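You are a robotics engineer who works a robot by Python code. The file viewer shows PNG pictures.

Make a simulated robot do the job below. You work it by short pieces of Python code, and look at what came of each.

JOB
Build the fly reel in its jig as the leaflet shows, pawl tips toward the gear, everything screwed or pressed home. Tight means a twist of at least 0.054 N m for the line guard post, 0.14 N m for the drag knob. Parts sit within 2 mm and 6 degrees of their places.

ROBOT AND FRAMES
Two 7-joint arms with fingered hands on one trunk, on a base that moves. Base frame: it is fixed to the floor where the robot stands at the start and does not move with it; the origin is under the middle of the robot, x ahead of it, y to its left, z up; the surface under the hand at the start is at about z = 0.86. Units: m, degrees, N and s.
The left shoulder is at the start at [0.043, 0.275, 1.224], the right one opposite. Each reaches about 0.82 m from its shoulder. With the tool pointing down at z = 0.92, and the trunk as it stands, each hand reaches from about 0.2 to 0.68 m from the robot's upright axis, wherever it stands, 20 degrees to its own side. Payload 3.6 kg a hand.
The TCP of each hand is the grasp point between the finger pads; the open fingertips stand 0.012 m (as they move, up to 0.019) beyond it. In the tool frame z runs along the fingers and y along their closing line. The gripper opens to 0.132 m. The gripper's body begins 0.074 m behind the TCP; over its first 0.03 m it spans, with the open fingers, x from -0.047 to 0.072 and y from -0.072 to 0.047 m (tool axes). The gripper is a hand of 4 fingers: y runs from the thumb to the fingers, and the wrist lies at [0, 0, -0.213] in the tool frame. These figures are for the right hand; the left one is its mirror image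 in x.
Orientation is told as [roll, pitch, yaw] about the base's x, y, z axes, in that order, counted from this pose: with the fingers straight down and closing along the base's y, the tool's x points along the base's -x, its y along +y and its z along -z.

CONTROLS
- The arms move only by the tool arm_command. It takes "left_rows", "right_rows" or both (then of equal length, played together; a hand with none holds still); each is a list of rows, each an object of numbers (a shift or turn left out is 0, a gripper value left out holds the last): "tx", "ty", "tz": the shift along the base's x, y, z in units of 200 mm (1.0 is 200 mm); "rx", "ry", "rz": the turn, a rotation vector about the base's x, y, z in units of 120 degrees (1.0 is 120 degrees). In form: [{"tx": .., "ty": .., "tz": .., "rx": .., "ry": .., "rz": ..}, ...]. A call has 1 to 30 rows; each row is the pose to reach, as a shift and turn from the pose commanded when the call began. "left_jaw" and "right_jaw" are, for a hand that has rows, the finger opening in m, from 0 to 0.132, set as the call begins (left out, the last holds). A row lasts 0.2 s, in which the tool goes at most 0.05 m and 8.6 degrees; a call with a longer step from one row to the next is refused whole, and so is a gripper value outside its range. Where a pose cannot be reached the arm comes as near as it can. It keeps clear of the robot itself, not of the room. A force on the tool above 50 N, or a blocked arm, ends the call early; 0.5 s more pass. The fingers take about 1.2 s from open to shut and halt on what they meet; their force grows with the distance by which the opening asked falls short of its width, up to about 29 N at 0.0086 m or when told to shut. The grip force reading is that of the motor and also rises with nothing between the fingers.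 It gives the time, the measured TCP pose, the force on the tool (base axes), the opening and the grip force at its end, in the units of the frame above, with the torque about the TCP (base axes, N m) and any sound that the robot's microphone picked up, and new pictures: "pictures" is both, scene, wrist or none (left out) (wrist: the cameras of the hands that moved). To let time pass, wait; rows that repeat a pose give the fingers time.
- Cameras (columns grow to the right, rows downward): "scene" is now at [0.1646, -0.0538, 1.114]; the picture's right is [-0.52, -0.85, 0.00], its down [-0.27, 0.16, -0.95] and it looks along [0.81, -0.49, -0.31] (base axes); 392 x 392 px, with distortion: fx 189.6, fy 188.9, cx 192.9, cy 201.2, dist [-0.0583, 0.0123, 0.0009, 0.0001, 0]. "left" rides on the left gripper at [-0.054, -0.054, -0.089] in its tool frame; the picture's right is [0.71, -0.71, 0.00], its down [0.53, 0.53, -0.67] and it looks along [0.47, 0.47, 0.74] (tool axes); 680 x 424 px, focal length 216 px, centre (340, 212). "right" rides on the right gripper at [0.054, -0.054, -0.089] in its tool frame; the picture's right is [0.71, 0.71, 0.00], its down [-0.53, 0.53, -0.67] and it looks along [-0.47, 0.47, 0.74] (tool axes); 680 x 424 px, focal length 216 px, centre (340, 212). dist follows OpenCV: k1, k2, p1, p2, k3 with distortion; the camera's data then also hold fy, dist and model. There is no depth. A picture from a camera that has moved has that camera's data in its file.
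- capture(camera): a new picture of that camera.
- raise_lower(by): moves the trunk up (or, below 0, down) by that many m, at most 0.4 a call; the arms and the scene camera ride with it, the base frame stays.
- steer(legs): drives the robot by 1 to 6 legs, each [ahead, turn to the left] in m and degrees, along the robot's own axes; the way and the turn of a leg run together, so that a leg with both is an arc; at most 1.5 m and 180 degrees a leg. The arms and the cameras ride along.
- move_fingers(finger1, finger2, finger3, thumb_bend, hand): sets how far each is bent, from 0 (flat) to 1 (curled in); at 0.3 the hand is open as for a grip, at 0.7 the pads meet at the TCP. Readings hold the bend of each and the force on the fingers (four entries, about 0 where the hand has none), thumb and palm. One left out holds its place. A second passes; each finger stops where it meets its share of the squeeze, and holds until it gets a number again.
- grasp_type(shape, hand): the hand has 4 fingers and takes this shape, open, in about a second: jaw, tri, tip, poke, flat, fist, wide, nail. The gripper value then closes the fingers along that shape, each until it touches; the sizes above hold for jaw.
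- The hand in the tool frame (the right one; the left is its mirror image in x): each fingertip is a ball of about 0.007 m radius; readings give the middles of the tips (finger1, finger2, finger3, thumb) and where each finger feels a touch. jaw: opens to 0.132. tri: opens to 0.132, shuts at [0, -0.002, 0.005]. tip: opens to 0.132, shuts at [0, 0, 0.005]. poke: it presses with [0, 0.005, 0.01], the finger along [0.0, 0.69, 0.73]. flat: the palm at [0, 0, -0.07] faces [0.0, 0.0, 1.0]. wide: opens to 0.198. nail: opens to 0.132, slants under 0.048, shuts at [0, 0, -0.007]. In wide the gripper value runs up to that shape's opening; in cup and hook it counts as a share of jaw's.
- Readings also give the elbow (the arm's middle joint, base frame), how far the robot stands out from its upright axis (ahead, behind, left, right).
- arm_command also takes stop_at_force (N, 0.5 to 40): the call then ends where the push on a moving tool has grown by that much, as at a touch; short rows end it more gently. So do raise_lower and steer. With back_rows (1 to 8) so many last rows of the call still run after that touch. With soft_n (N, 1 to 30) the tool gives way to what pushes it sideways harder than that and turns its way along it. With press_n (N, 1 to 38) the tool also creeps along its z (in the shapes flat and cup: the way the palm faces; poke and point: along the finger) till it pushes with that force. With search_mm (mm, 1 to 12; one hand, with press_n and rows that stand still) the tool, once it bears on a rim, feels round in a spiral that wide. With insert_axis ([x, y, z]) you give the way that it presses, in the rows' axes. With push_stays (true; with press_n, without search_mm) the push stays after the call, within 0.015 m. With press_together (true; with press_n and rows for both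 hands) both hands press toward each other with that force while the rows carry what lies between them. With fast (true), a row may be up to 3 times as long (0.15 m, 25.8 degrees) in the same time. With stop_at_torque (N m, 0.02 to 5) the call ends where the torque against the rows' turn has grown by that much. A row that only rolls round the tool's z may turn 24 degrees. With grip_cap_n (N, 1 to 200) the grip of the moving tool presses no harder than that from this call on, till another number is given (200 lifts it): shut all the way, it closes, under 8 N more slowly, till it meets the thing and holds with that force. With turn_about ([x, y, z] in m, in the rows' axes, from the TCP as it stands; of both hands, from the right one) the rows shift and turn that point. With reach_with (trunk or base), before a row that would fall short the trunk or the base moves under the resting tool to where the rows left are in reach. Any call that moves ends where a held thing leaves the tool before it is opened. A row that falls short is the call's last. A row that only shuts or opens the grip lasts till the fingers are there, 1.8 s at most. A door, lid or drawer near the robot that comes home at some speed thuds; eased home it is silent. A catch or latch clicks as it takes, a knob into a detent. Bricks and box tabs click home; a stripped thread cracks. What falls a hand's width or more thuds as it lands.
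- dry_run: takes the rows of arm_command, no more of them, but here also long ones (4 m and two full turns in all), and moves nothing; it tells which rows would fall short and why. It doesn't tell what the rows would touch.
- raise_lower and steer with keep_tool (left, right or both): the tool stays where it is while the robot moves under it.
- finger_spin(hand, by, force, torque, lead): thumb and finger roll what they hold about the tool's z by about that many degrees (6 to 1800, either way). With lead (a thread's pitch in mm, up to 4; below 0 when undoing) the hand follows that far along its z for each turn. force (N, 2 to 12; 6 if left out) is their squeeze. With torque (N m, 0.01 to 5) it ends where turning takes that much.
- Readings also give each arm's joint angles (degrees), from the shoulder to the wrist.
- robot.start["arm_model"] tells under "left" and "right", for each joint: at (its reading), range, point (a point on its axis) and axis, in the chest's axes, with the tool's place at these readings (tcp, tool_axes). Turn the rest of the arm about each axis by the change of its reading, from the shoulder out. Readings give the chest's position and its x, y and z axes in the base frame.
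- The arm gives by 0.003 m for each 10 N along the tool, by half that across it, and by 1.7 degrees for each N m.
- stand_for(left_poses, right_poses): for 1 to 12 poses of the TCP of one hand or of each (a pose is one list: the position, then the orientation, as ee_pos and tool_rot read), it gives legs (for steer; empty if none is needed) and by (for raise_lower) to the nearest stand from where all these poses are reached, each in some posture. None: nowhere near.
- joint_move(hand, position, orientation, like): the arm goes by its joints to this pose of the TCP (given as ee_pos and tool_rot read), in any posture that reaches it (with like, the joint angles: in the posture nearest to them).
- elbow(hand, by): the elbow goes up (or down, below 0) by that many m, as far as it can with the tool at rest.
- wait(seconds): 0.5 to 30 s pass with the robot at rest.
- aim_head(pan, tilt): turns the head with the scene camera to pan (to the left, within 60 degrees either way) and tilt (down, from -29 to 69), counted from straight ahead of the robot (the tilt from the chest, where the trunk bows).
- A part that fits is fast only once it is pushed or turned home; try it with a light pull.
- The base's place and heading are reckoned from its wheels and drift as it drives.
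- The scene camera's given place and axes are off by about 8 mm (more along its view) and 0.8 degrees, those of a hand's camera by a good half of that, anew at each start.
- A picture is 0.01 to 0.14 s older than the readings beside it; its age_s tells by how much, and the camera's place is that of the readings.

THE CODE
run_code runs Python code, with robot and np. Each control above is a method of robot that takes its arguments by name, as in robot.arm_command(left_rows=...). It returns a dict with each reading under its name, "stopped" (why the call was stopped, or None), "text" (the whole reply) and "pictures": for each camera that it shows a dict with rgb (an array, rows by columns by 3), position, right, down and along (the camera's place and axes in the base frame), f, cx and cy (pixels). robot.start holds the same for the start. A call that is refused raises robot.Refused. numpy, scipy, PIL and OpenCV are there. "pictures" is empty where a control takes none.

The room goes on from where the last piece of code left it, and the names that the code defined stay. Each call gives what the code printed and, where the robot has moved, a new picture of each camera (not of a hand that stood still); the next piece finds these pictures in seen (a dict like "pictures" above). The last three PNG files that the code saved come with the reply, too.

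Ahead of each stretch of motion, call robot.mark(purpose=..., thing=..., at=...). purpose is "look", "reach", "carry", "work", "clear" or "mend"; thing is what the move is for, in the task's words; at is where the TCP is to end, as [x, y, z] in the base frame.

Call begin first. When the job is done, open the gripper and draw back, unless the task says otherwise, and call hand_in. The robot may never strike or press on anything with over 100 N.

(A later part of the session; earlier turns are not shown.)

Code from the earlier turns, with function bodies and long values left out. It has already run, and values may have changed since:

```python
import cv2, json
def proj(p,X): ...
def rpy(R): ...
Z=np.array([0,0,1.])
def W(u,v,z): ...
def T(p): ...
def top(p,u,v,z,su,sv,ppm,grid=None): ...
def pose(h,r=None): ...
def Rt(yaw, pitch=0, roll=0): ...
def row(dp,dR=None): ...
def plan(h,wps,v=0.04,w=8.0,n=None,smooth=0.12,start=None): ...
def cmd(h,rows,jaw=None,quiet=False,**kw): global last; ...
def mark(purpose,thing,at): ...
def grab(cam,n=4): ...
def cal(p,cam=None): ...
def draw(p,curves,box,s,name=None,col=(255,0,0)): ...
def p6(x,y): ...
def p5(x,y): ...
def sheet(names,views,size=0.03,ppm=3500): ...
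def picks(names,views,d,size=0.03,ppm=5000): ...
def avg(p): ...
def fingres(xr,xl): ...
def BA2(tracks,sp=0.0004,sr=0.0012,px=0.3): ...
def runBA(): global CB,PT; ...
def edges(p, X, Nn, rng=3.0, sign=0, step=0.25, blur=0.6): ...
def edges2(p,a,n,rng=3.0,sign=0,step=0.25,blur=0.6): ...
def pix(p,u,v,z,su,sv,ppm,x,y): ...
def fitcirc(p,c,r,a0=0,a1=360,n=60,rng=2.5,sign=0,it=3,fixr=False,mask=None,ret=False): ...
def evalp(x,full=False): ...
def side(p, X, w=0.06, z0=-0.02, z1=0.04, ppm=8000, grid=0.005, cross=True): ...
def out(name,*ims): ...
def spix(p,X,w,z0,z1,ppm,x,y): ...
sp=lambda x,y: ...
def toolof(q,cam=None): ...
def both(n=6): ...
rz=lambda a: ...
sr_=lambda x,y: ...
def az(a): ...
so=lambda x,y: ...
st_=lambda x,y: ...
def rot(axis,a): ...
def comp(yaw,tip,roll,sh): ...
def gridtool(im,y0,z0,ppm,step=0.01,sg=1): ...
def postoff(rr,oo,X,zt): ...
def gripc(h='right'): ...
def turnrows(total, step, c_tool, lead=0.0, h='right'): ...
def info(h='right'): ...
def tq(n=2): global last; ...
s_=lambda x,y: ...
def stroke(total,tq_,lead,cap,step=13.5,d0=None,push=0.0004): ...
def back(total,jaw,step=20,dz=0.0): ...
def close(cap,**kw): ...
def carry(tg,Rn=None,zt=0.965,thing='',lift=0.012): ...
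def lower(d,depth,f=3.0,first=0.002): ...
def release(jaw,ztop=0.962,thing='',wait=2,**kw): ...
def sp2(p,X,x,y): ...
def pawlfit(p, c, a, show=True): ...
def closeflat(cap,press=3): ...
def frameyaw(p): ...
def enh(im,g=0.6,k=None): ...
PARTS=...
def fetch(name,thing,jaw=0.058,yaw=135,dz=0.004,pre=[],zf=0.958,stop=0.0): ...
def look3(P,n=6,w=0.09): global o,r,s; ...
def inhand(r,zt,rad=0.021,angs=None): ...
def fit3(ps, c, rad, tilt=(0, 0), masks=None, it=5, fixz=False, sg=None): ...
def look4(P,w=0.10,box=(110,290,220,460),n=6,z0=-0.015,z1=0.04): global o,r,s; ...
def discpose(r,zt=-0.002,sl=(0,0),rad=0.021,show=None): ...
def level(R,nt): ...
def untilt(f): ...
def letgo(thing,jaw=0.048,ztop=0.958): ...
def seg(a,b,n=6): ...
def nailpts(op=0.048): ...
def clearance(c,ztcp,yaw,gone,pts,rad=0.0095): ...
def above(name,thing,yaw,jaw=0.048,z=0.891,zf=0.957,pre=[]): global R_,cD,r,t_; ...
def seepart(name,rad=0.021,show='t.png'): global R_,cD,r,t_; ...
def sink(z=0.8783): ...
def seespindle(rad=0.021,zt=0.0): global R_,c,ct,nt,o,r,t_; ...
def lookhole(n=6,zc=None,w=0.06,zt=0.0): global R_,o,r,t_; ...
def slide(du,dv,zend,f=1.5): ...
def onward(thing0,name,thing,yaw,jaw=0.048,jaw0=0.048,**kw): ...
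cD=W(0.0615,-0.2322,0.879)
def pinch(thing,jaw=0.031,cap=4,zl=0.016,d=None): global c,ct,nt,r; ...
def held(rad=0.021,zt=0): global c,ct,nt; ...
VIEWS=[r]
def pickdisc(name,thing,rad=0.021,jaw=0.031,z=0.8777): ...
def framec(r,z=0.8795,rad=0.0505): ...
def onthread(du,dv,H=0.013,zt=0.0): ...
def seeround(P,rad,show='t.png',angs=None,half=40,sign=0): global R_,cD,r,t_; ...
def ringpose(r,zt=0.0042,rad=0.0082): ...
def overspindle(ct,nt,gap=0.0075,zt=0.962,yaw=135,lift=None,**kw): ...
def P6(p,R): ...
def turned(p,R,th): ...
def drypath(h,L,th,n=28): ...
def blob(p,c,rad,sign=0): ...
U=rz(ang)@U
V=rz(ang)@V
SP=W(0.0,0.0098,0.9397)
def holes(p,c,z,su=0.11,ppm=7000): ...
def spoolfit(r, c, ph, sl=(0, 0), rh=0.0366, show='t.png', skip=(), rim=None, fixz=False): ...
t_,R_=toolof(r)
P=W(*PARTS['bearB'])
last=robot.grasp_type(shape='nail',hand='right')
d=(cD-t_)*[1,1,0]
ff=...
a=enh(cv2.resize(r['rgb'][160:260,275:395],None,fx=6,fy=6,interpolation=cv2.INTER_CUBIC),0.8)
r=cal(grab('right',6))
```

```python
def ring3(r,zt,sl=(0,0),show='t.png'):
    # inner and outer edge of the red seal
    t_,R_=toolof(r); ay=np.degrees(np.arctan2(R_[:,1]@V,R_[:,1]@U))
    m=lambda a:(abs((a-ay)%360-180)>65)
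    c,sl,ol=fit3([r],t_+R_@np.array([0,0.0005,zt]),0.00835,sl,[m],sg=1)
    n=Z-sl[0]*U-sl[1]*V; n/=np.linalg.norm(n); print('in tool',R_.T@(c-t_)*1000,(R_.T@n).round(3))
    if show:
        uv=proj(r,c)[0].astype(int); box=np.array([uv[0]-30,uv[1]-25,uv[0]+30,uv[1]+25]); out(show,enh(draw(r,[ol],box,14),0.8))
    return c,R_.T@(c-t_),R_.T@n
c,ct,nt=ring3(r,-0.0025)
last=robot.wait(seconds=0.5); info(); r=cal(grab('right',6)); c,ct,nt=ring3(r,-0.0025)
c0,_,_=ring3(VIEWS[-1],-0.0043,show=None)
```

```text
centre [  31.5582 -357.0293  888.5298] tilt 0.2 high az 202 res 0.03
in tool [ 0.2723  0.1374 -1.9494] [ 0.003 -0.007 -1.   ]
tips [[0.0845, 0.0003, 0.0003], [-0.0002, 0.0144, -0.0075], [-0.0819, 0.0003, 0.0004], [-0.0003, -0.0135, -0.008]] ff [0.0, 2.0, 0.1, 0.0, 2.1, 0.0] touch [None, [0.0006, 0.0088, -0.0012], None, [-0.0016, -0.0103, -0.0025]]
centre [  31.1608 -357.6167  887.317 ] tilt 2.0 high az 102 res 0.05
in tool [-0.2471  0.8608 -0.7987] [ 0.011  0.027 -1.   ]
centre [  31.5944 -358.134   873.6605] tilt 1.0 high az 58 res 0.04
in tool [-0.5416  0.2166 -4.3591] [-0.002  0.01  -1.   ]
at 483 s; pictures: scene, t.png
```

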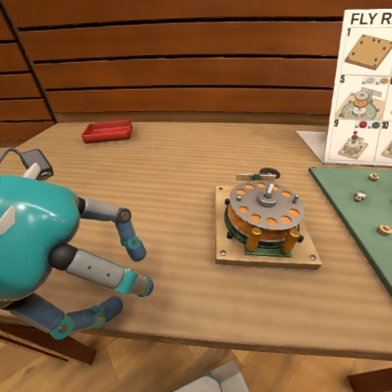

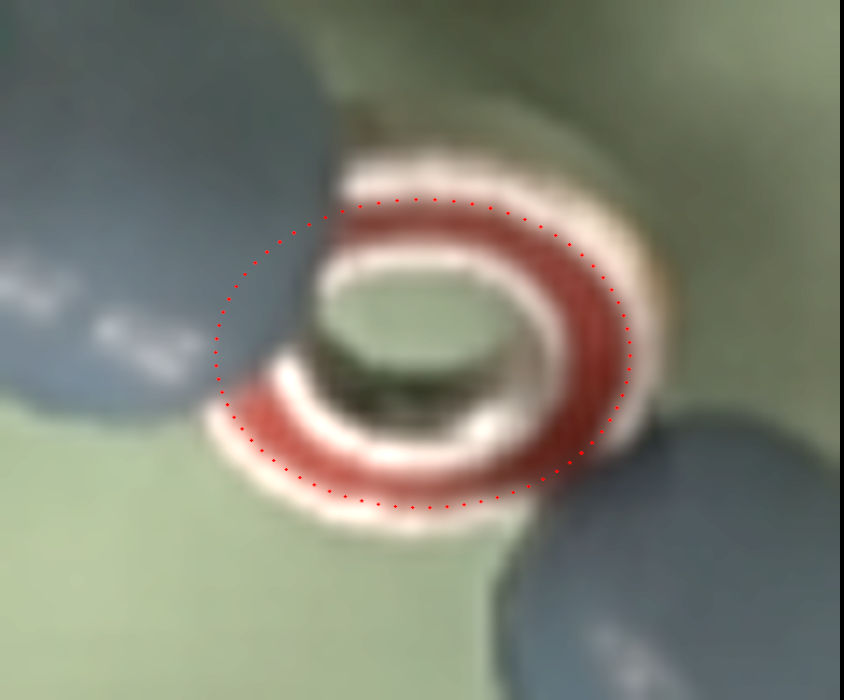

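```python
r1=r; last=robot.wait(seconds=1.0); info(); r=cal(grab('right',6))
def redc(p):
    im=cv2.resize(p['rgb'][190:228,318:356],None,fx=8,fy=8,interpolation=cv2.INTER_CUBIC).astype(float); w=np.clip((im[...,0]-im[...,1])/(im[...,0]+20)-0.2,0,None); yy,xx=np.mgrid[:w.shape[0],:w.shape[1]]
    return (w*xx).sum()/w.sum()/8,(w*yy).sum()/w.sum()/8
print(redc(r1),redc(r)); c,ct,nt=ring3(r,-0.0025,show=None)
out('t.png',*[enh(cv2.resize(p['rgb'][185:235,310:365],None,fx=12,fy=12,interpolation=cv2.INTER_CUBIC),0.8) for p in (r1,r)])
```

```text
tips [[0.0845, 0.0003, 0.0003], [-0.0002, 0.0144, -0.0075], [-0.0825, 0.0001, 0.0], [-0.0003, -0.0135, -0.008]] ff [0.1, 2.0, 0.0, 0.0, 2.1, 0.0] touch [None, [-0.0004, 0.0092, -0.0021], None, [-0.0009, -0.0098, -0.0022]]
(np.float64(20.253202131992442), np.float64(20.410005620548556)) (np.float64(20.341425513820642), np.float64(20.34974474019054))
centre [  31.3494 -357.4547  887.5688] tilt 2.0 high az 95 res 0.03
in tool [-0.0836  0.6767 -1.0527] [ 0.007  0.028 -1.   ]
at 484 s; pictures: scene, t.png
```

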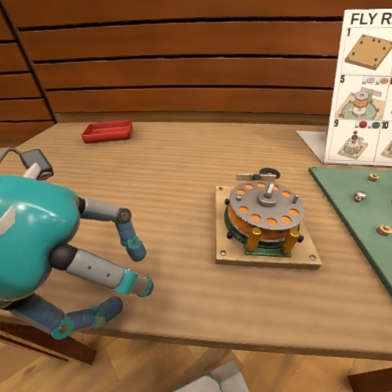

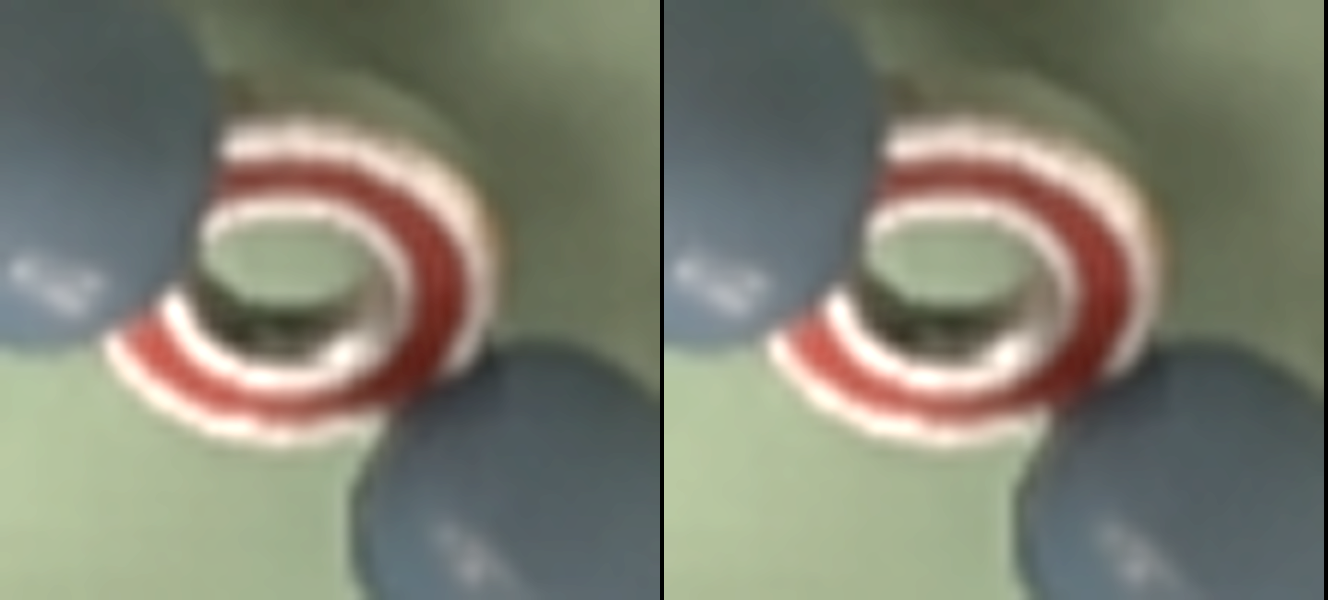

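```python
overspindle(np.array([0.0,0.0005,0.0035]),np.array([0,0,-1.]),gap=0.004,zt=0.962)
r,o=both(6); t_,R_=toolof(r); print('tool',T(t_)*1000); c,ct,nt=ring3(r,-0.0015,show=None); cS,*_=spoolfit(r,W(-0.0005,0.0095,0.912),270,rh=0.036,show=None,skip=(4,5,7,8,9,10,11),fixz=True)
out('t.png',enh(side(o,SP,w=0.06,z0=-0.022,z1=0.016,ppm=13000,grid=0.002),0.8),enh(top(r,0.0,0.01,c[2],0.025,0.025,24000,0.002),0.7))
```

```text
t 487.7 stopped: None
right uvz [ -0.8  11.1 947.6] rpy [  0.1  -0.1 135.1] F [0.1, -0.4, -0.1] M [-0.02, -0.01, -0.02] gap 0.0152 grip 4.3 q [56.3, 52.7, -58.6, 131.7, -104.0, 97.5, 67.6]
  >> right joints allow a turn about the tool's z of: [110.0, -240.0]
tips [[0.0845, 0.0003, 0.0003], [-0.0002, 0.0144, -0.0075], [-0.0829, 0.0002, 0.0008], [0.0002, -0.0137, -0.0066]] ff [0.0, 2.6, 0.0, 0.0, 2.6, 0.1] touch [None, [0.001, 0.0092, -0.0017], None, [0.0012, -0.0098, -0.0002]]
tool [ -1.1315  10.2369 947.7339]
centre [  4.1859   9.9193 954.9199] tilt 4.1 high az 33 res 0.15
in tool [ 3.9879 -3.5138 -7.1947] [-0.016  0.071 -0.997]
spool [ -0.5111  10.3073 912.0005] tilt 0.4 high az 77 pin az 269.95 hole r 6.02 res 0.07 in tool [ 0.4174 -0.5451 35.7322] [ 0.003  0.008 -1.   ]
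at 488 s; pictures: scene, right, t.png
```

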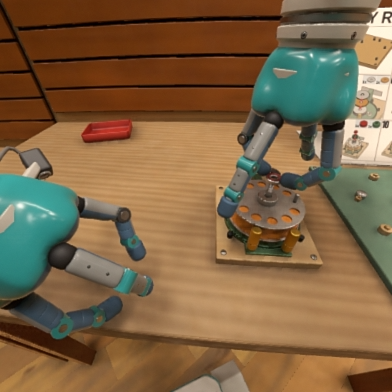

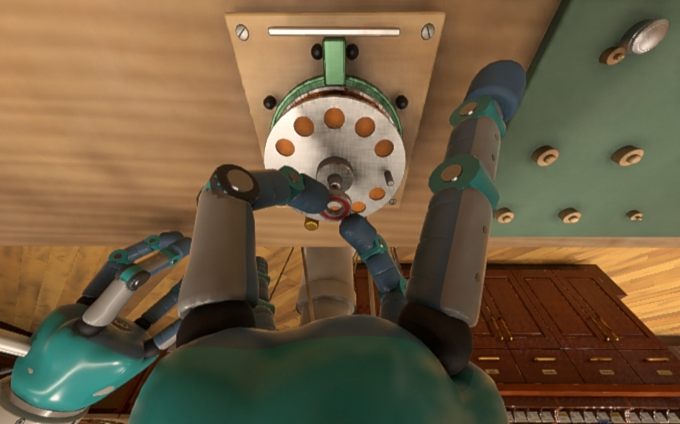

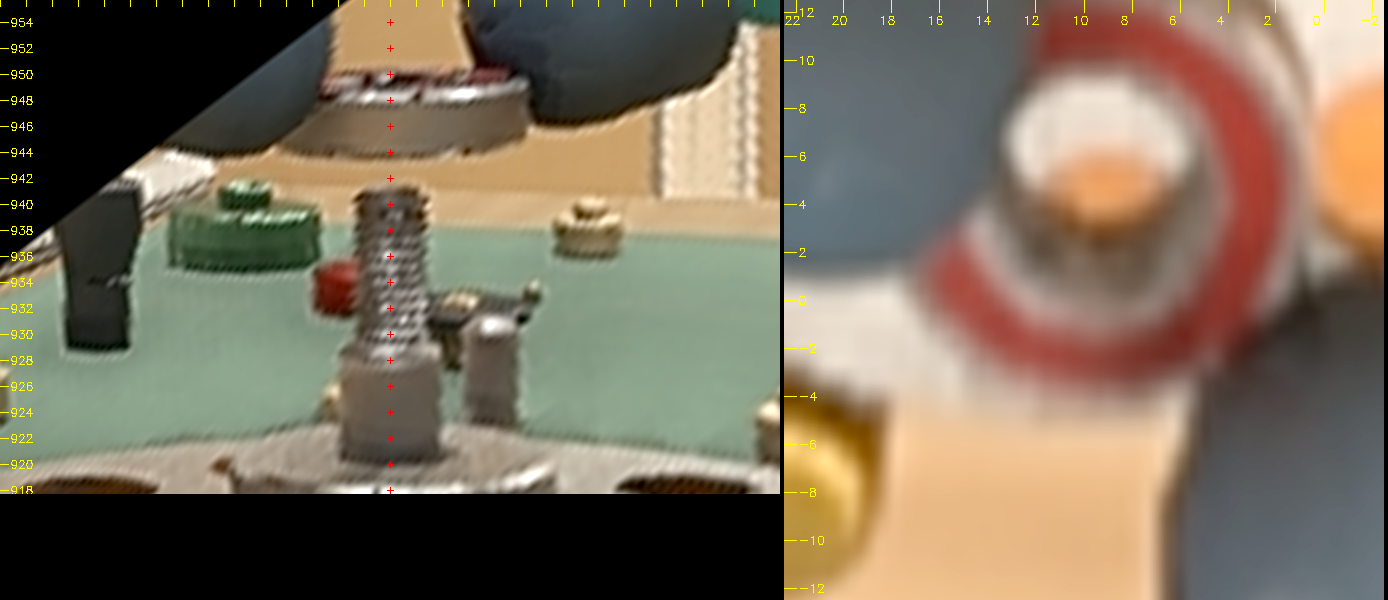

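```python
onthread(0.65,0.9,0.0138,zt=-0.001)
```

```text
t 489.4 stopped: None
right uvz [  1.1   9.7 933.3] rpy [  0.1  -0.1 135.1] F [-0.4, 0.1, 0.0] M [0.04, 0.04, -0.03] gap 0.0152 grip 3.7 q [54.8, 52.3, -59.9, 130.8, -106.6, 96.4, 66.6]
  >> right joints allow a turn about the tool's z of: [110.0, -240.0]
tips [[0.0845, 0.0003, 0.0003], [-0.0002, 0.0144, -0.0075], [-0.0829, 0.0002, 0.0008], [0.0002, -0.0137, -0.0066]] ff [0.1, 2.5, 0.1, 0.1, 2.7, 0.0] touch [None, [0.001, 0.0091, -0.0013], None, [0.0016, -0.0095, -0.0011]]
tool [  0.6329   9.7338 933.0858]
at 489 s; pictures: scene, right, t.png
```

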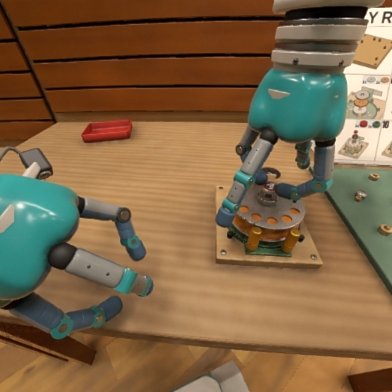

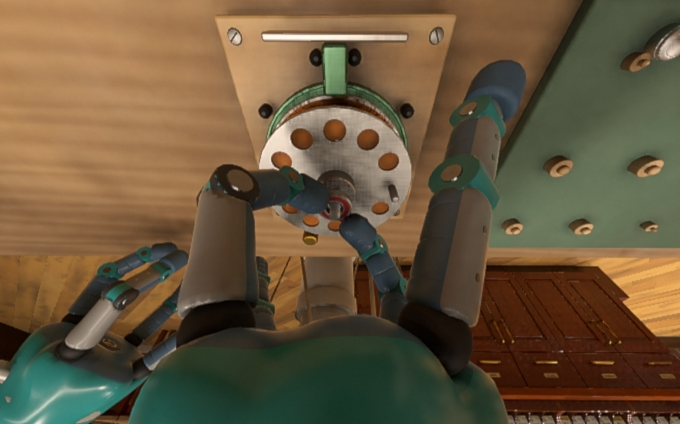

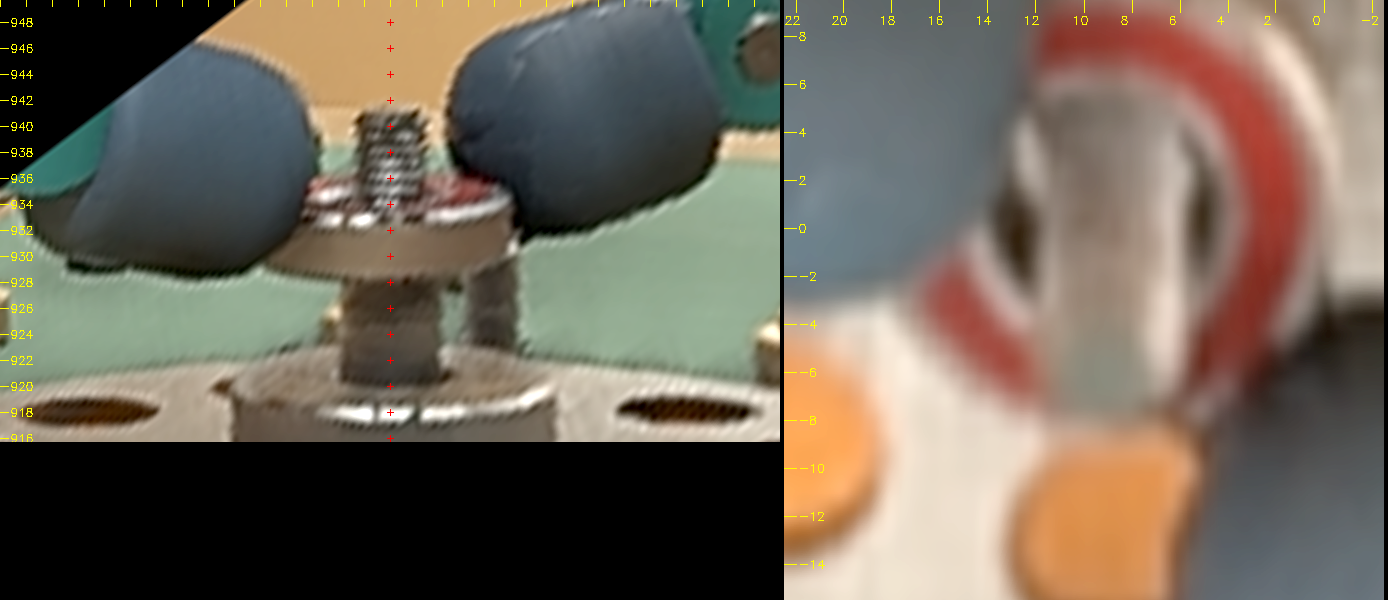

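```python
d=-0.0003*V
cmd('right',[row(d-z*Z) for z in (0.0005,0.002,0.0035,0.005,0.007,0.0085,0.0095)],stop_at_force=1.5); info()
lookhole(zt=-0.001)
```

```text
t 491.6 stopped: stopped in row 7 (right hand): the force on the tool changed by as much as was asked; the commanded pose now lies on the row's line, as far along as the tool got
right uvz [  0.1  11.1 924.2] rpy [  0.1  -0.1 135.1] F [0.5, -0.6, -0.7] M [-0.01, -0.02, 0.01] gap 0.0152 grip 4.0 q [54.0, 52.0, -60.7, 130.3, -108.0, 95.7, 66.2]
  >> right joints allow a turn about the tool's z of: [110.0, -240.0]
  >> stopped in row 7 (right hand): the force on the tool changed by as much as was asked; the commanded pose now lies on the row's line, as far along as the tool got
tips [[0.0845, 0.0003, 0.0003], [-0.0002, 0.0138, -0.0069], [-0.0829, 0.0002, 0.0008], [0.0002, -0.0137, -0.0066]] ff [0.0, 3.1, 0.0, 0.0, 2.6, 0.1] touch [None, [-0.0002, 0.0106, -0.0008], None, [0.0003, -0.0098, -0.0011]]
tool [ -0.0259  10.7161 924.2733]
at 492 s; pictures: scene, right, t.png
```

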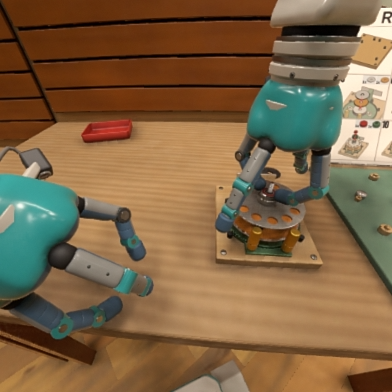

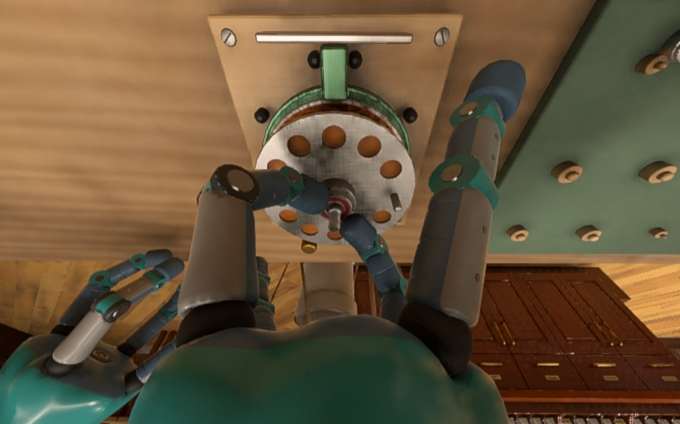

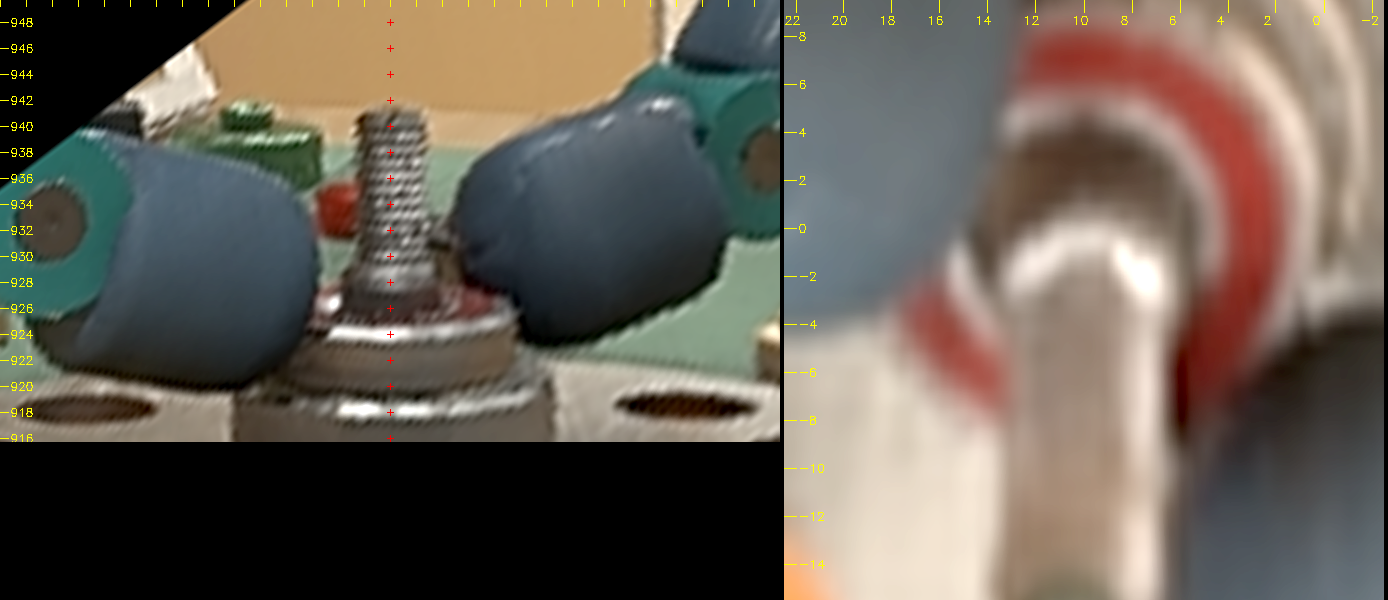

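```python
onward('second bearing','washer','black washer',155,jaw=0.035,jaw0=0.035); seepart('washer',0.013); VIEWS.append(r)
o=cal(grab('left',6)); out('v.png',enh(side(o,SP,w=0.06,z0=-0.032,z1=0.006,ppm=13000,grid=0.002,cross=False),0.8))
```

```text
t 493.7 stopped: None
right uvz [  0.8   9.1 929.5] rpy [  0.1  -0.1 135.1] F [1.4, -0.6, 0.7] M [-0.05, 0.03, 0.01] gap 0.0344 grip 0.1 q [54.5, 52.3, -60.1, 130.7, -107.0, 96.2, 66.4]
  >> right joints allow a turn about the tool's z of: [110.0, -240.0]
tips [[0.0955, -0.0001, -0.008], [0.0, 0.0242, -0.0068], [-0.0933, 0.0002, -0.0068], [-0.0001, -0.024, -0.0055]] ff [0.0, 0.0, 0.1, 0.0, 0.1, 0.0] touch None
t 496.7 stopped: None
right uvz [  60.8 -298.   891.8] rpy [ -0.2   0.1 154.8] F [0.1, 0.0, 0.8] M [0.0, 0.01, 0.01] gap 0.0344 grip 0.1 q [17.8, 111.8, -56.9, 128.9, -96.8, 46.2, -5.2]
  >> right joints allow a turn about the tool's z of: [170.0, -160.0]
tips [[0.0955, -0.0001, -0.008], [0.0, 0.0242, -0.0068], [-0.0919, -0.0001, -0.0056], [-0.0001, -0.024, -0.0055]] ff [0.0, 0.1, 0.0, 0.0, 0.0, 0.0] touch None
part [  63.8551 -299.7884  879.9   ] r 13.15 res 0.08 tool [  60.9835 -298.9197  891.423 ] d [  2.8716  -0.8686 -11.523 ]
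at 497 s; pictures: scene, right, t.png, v.png
```

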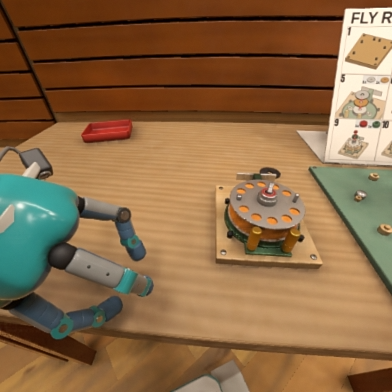

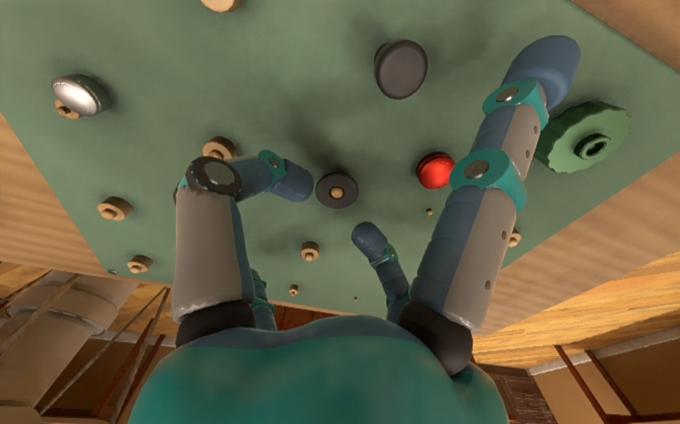

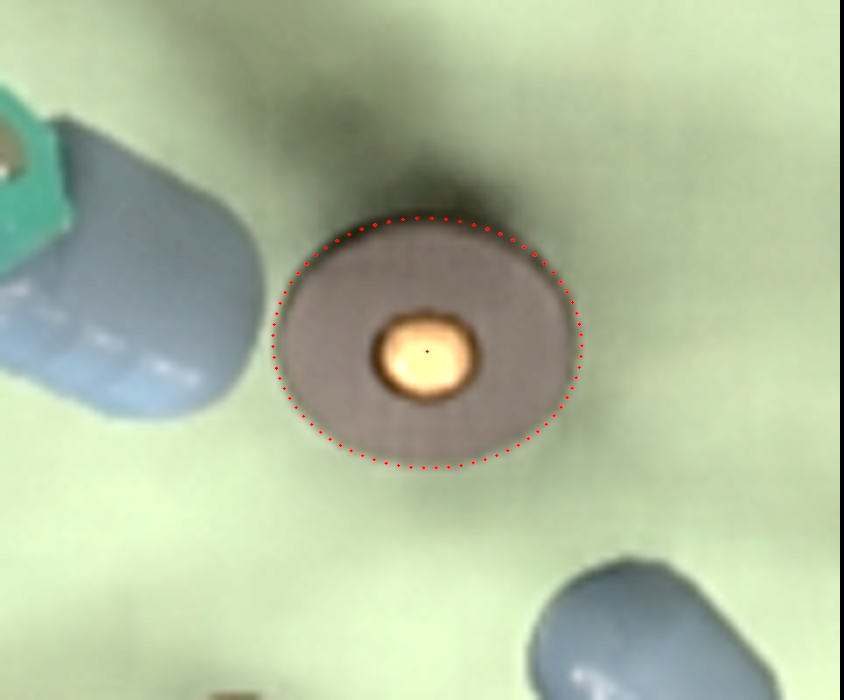

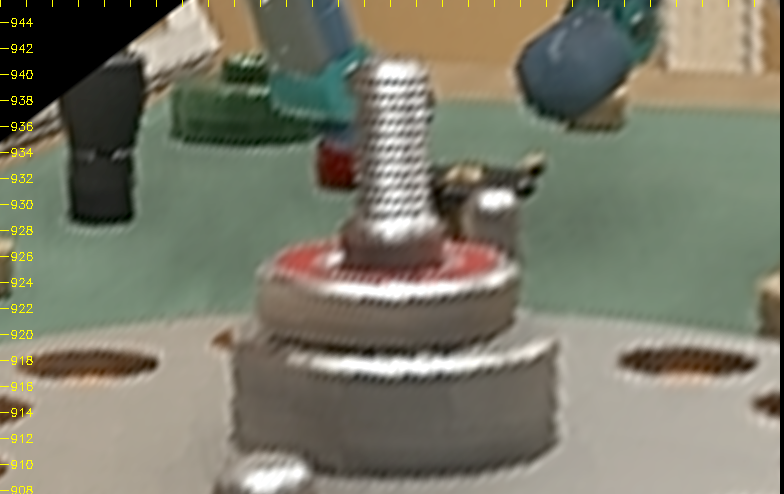

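```python
cD=cD-0.0004*U
ok=pickdisc('washer','black washer',rad=0.013,jaw=0.015,z=0.8777); print(ok)
```

```text
t 497.6 stopped: None
right uvz [  64.9 -298.4  877.2] rpy [ -0.2   0.1 154.8] F [-0.9, 0.5, 0.0] M [0.0, 0.0, 0.01] gap 0.0344 grip 0.1 q [17.1, 109.1, -57.3, 127.2, -99.2, 46.4, -4.4]
  >> right joints allow a turn about the tool's z of: [170.0, -160.0]
tips [[0.0955, -0.0001, -0.008], [0.0, 0.0242, -0.0068], [-0.0919, -0.0001, -0.0056], [-0.0001, -0.024, -0.0055]] ff [0.0, 0.1, 0.0, 0.1, 0.0, 0.1] touch None
part [  64.2836 -299.5516  879.9   ] r 12.7 res 0.08 tool [  64.9207 -298.5555  877.1737] d [-0.6371 -0.9961  2.7263]
t 499.3 stopped: None
right uvz [  64.5 -298.4  878. ] rpy [ -0.2   0.2 154.8] F [-0.8, -0.6, 4.2] M [0.03, 0.03, -0.01] gap 0.0197 grip 4.0 q [17.2, 109.2, -57.2, 127.2, -99.0, 46.5, -4.5]
  >> right joints allow a turn about the tool's z of: [170.0, -160.0]
tips [[0.0844, 0.0003, -0.001], [-0.0002, 0.0175, -0.0074], [-0.0881, 0.0001, -0.0029], [-0.0004, -0.0169, -0.0071]] ff [0.0, 5.4, 0.1, 0.1, 4.1, 0.1] touch [None, [-0.0007, 0.0116, -0.0021], None, [0.0007, -0.0138, -0.0029]]
t 500.5 stopped: None
right uvz [  64.9 -299.6  894.7] rpy [ -0.2   0.2 154.8] F [-0.3, 0.2, -0.6] M [-0.02, 0.01, -0.02] gap 0.0188 grip 3.7 q [18.0, 111.8, -56.4, 128.3, -95.9, 46.7, -6.0]
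  >> right joints allow a turn about the tool's z of: [170.0, -160.0]
tips [[0.0833, 0.0001, -0.0001], [0.0001, 0.0171, -0.0065], [-0.0831, 0.0005, 0.0004], [-0.0004, -0.0169, -0.0071]] ff [0.0, 3.5, 0.1, 0.1, 3.4, 0.0] touch [None, [-0.0004, 0.0128, -0.0006], None, [0.0004, -0.0128, -0.0011]]
centre [  65.4515 -299.5118  895.0113] tilt 2.7 high az 177 res 0.11
in tool [ 0.6686 -0.1639 -0.4893] normal [ 0.048 -0.021 -0.999]
True
at 501 s; pictures: scene, right, t.png
```

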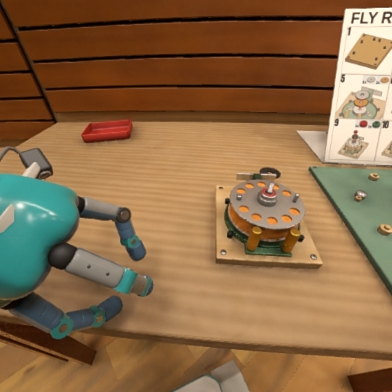

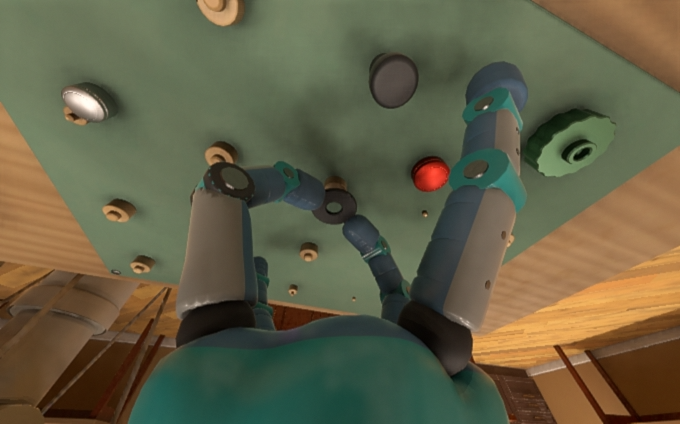

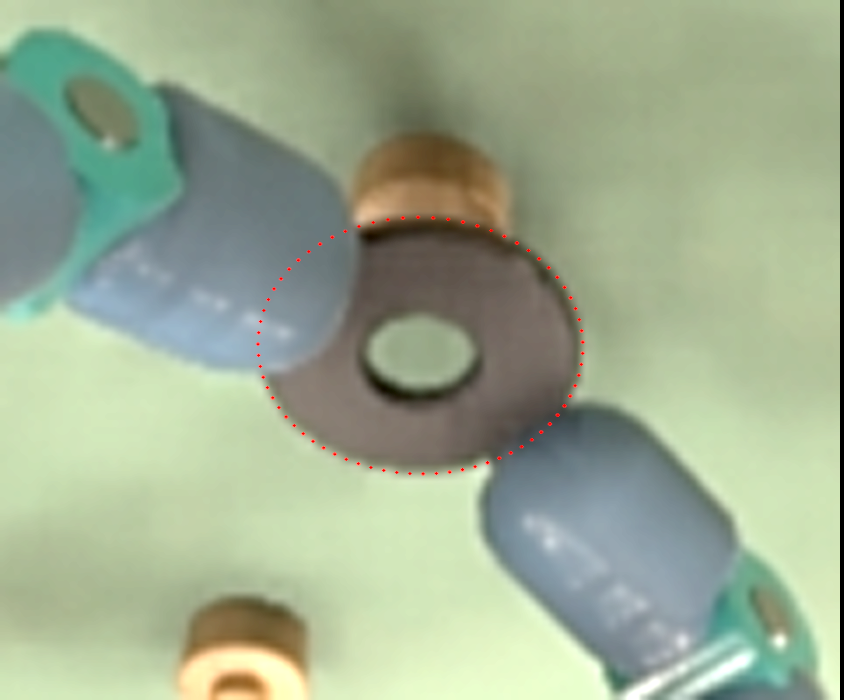

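```python
overspindle(np.array([0.0003,0.0003,0.0]),np.array([0,0,-1.]),gap=0.0066,lift=0.012); seespindle(rad=0.013)
cS,*_=spoolfit(r,W(-0.0005,0.0095,0.912),270,rh=0.036,show=None,skip=(4,5,7,8,9,10,11),fixz=True)
```

```text
t 504.1 stopped: None
right uvz [ -0.4  10.5 944.7] rpy [  0.    0.  135.1] F [-0.4, -0.1, -0.1] M [-0.03, 0.03, 0.0] gap 0.0186 grip 3.5 q [55.7, 52.0, -57.7, 131.6, -104.5, 98.6, 67.6]
  >> right joints allow a turn about the tool's z of: [110.0, -240.0]
tips [[0.0833, 0.0001, -0.0001], [0.0002, 0.0161, -0.0061], [-0.0831, 0.0005, 0.0004], [-0.0004, -0.0169, -0.0071]] ff [0.0, 3.0, 0.0, 0.1, 3.1, 0.0] touch [None, [0.0005, 0.0116, 0.0003], None, [-0.0006, -0.0127, -0.0001]]
tool [ -0.5927  10.5909 943.7615]
centre [  0.0365  10.6232 943.4665] tilt 3.3 high az 190 res 0.06
in tool [ 0.4231 -0.4663  0.2957] normal [ 0.034 -0.049 -0.998]
spool [ -0.0165   9.3559 912.    ] tilt 0.89 high az 91 pin az 269.96 hole r 5.98 res 0.06 in tool [ 1.2681  0.5094 31.7614] [ 0.012  0.01  -1.   ]
at 504 s; pictures: scene, right, t.png
```

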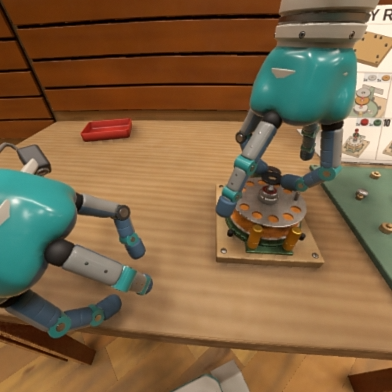

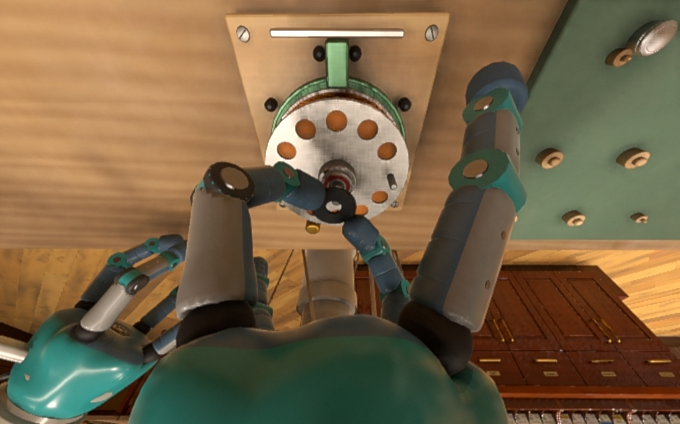

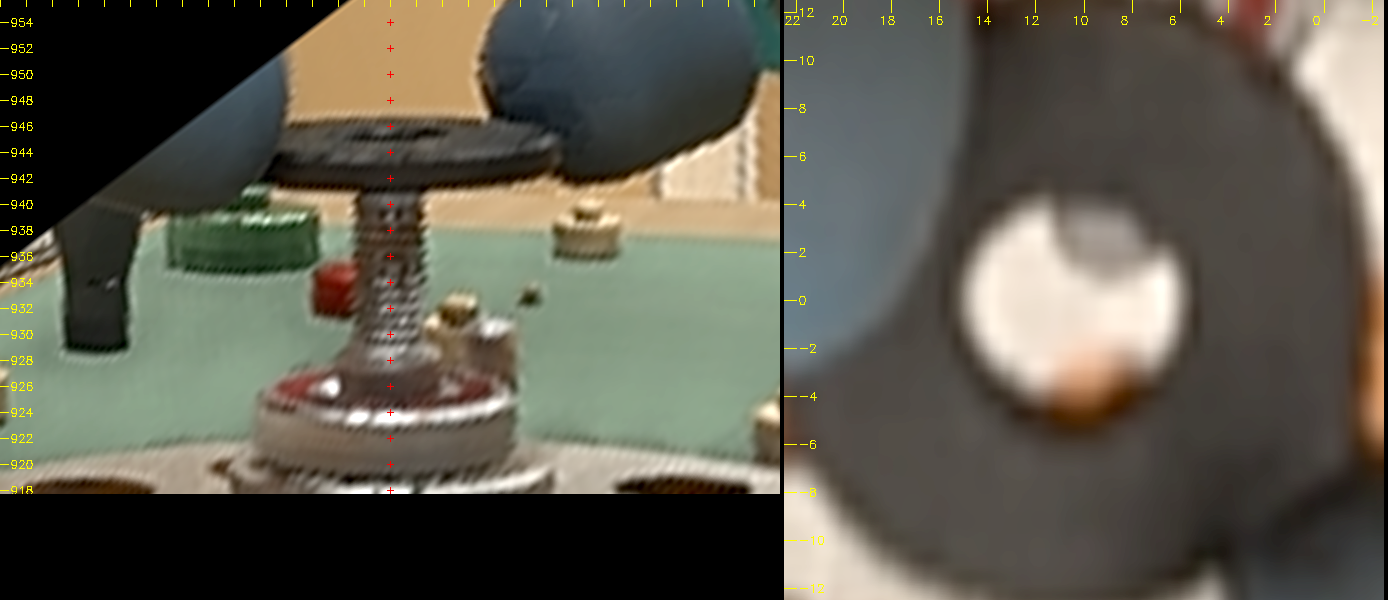

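```python
onthread(0.3,-1.3,0.012,zt=0.0)
```

```text
t 505.5 stopped: None
right uvz [ -0.5   8.5 934.2] rpy [  0.    0.  135.1] F [-0.9, 0.5, -0.6] M [-0.01, 0.01, -0.03] gap 0.0186 grip 4.0 q [54.3, 52.1, -58.7, 131.4, -106.4, 97.6, 66.8]
  >> right joints allow a turn about the tool's z of: [110.0, -240.0]
tips [[0.0833, 0.0001, -0.0001], [0.0002, 0.0161, -0.0061], [-0.0831, 0.0005, 0.0004], [-0.0004, -0.0169, -0.0071]] ff [0.0, 3.0, 0.0, 0.1, 3.1, 0.1] touch [None, [0.0003, 0.0117, -0.0004], None, [0.0002, -0.0137, -0.0006]]
tool [ -0.7819   8.1379 934.0237]
at 506 s; pictures: scene, right, t.png
```

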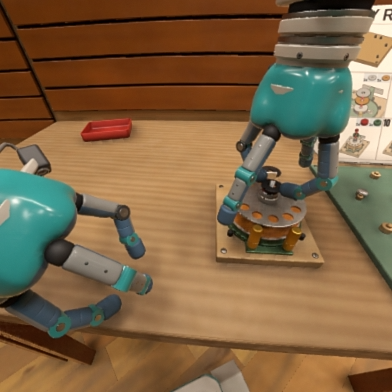

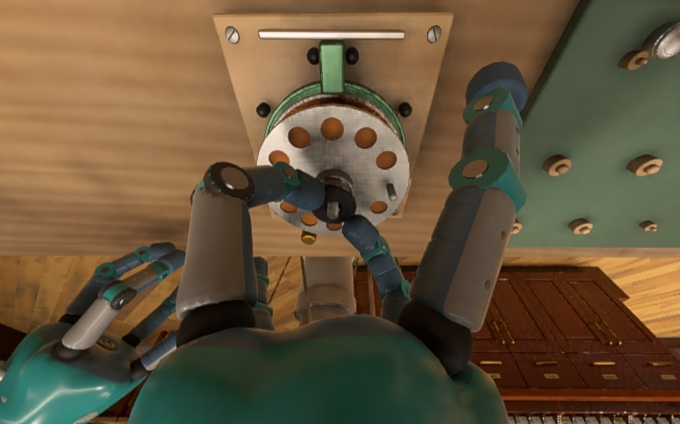

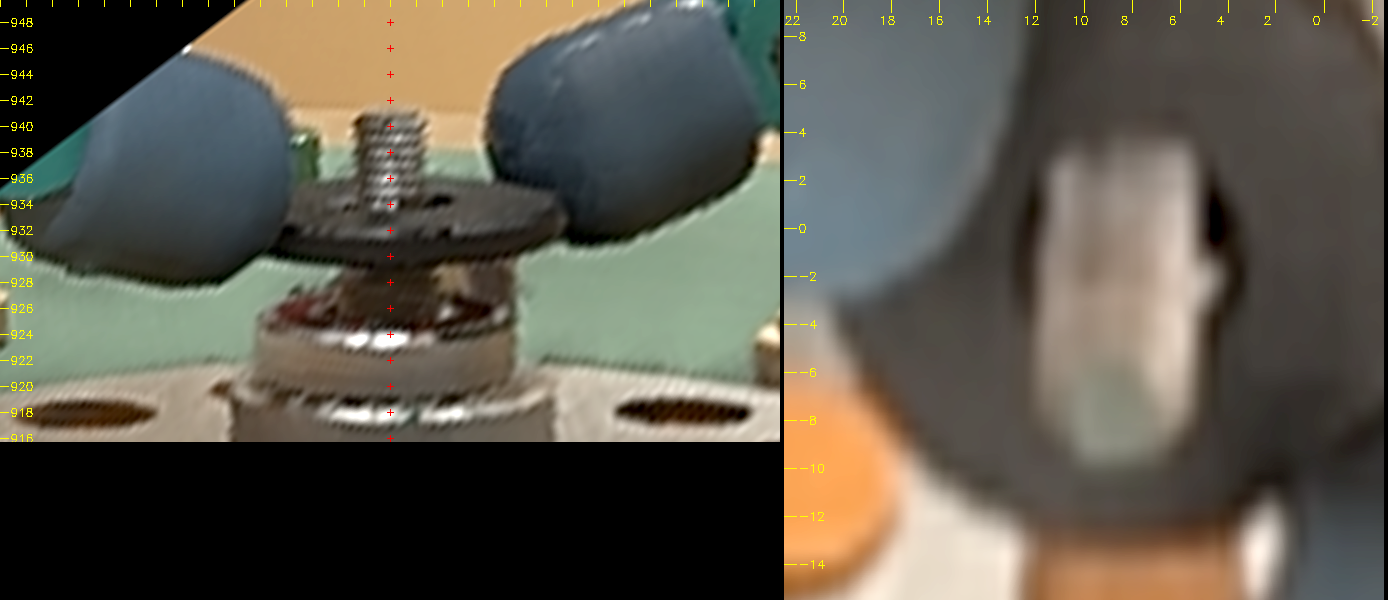

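```python
d=0.0005*U+0.0004*V
cmd('right',[row(d-z*Z) for z in (0.0003,0.0012,0.0025,0.004,0.0052,0.0058)],stop_at_force=1.5); info()
lookhole(zt=0.0)
```

```text
t 507.3 stopped: stopped in row 6 (right hand): the force on the tool changed by as much as was asked; the commanded pose now lies on the row's line, as far along as the tool got
right uvz [  0.4   9.6 929. ] rpy [  0.    0.  135.1] F [-0.9, 0.9, 0.0] M [-0.01, 0.0, -0.02] gap 0.0187 grip 4.4 q [54.0, 52.0, -59.0, 130.9, -107.1, 97.2, 66.4]
  >> right joints allow a turn about the tool's z of: [110.0, -240.0]
  >> stopped in row 6 (right hand): the force on the tool changed by as much as was asked; the commanded pose now lies on the row's line, as far along as the tool got
tips [[0.0833, 0.0001, -0.0001], [-0.0001, 0.0163, -0.0071], [-0.0831, 0.0005, 0.0004], [-0.0002, -0.0169, -0.0068]] ff [0.0, 4.1, 0.0, 0.0, 3.2, 0.0] touch [None, [-0.0002, 0.0121, -0.0016], None, [-0.0024, -0.0131, -0.0011]]
tool [  0.7035   9.3929 928.9862]
at 507 s; pictures: scene, right, t.png
```

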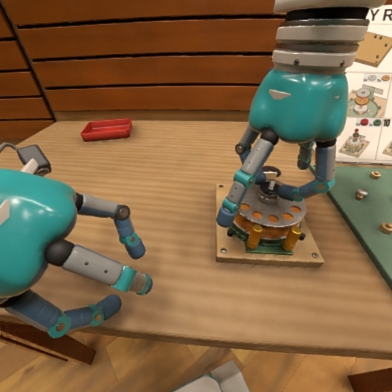

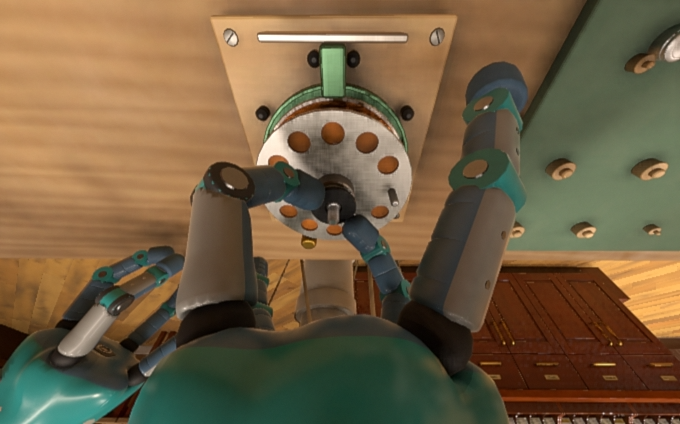

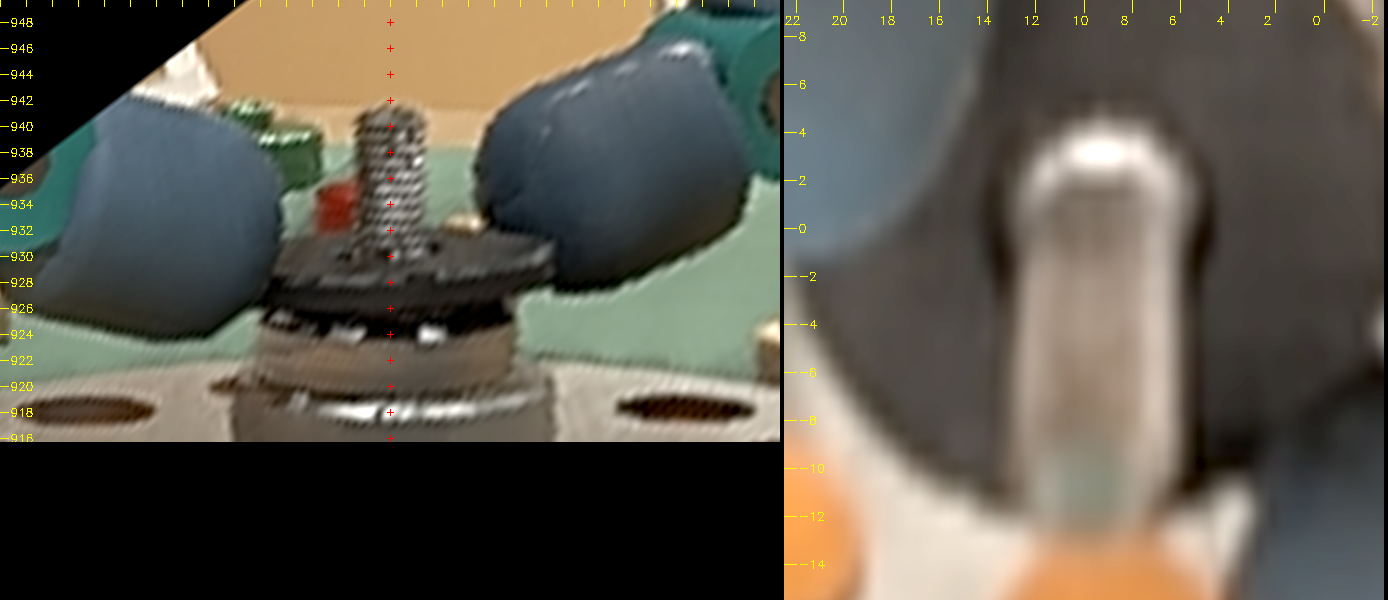

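```python
VIEWS.append(r)
letgo('black washer',jaw=0.036,ztop=0.958)
r,o=both(8)
out('v.png',enh(side(o,SP,w=0.06,z0=-0.032,z1=0.006,ppm=13000,grid=0.002,cross=False),0.8),enh(top(r,0.0,0.01,0.928,0.04,0.04,12000,0.005),0.7))
print(len(VIEWS),[np.round(T(v_['position'])*1000) for v_ in VIEWS])
out('u.png',*[enh(top(v_,0.131,-0.407,0.880,0.06,0.06,7000,0.01),0.8) for v_ in VIEWS[-6:-1] if 1][:4])
out('t.png',enh(side(o,W(0.131,-0.407,0.875),w=0.06,z0=-0.012,z1=0.02,ppm=12000,grid=0.002,cross=False),0.8),enh(side(VIEWS[-4],W(0.131,-0.407,0.875),w=0.06,z0=-0.025,z1=0.025,ppm=12000,grid=0.002,cross=False),0.8))
```

```text
t 509.6 stopped: None
right uvz [  0.6   9.6 957.8] rpy [ -0.1   0.  135.1] F [-0.3, -0.1, 0.7] M [-0.02, -0.01, -0.01] gap 0.0354 grip 0.0 q [56.8, 52.6, -56.2, 132.2, -102.2, 99.5, 67.9]
  >> right joints allow a turn about the tool's z of: [100.0, -240.0]
tips [[0.0925, -0.0001, -0.0073], [0.0001, 0.0247, -0.0066], [-0.0951, 0.0004, -0.0102], [0.0002, -0.025, -0.0061]] ff [0.0, 0.1, 0.1, 0.1, 0.0, 0.0] touch None
13 [array([ 153., -415.,  984.]), array([ 150., -415.,  969.]), array([ 150., -416.,  986.]), array([  81., -410.,  985.]), array([  82., -411.,  969.]), array([  82., -411.,  986.]), array([  81., -160.,  992.]), array([  94., -310.,  978.]), array([  96., -311.,  962.]), array([ 137., -276.,  984.]), array([ 141., -276.,  970.]), array([ 141., -276.,  987.]), array([  81.,    5., 1021.])]
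at 510 s; pictures: scene, right, v.png, u.png, t.png
```

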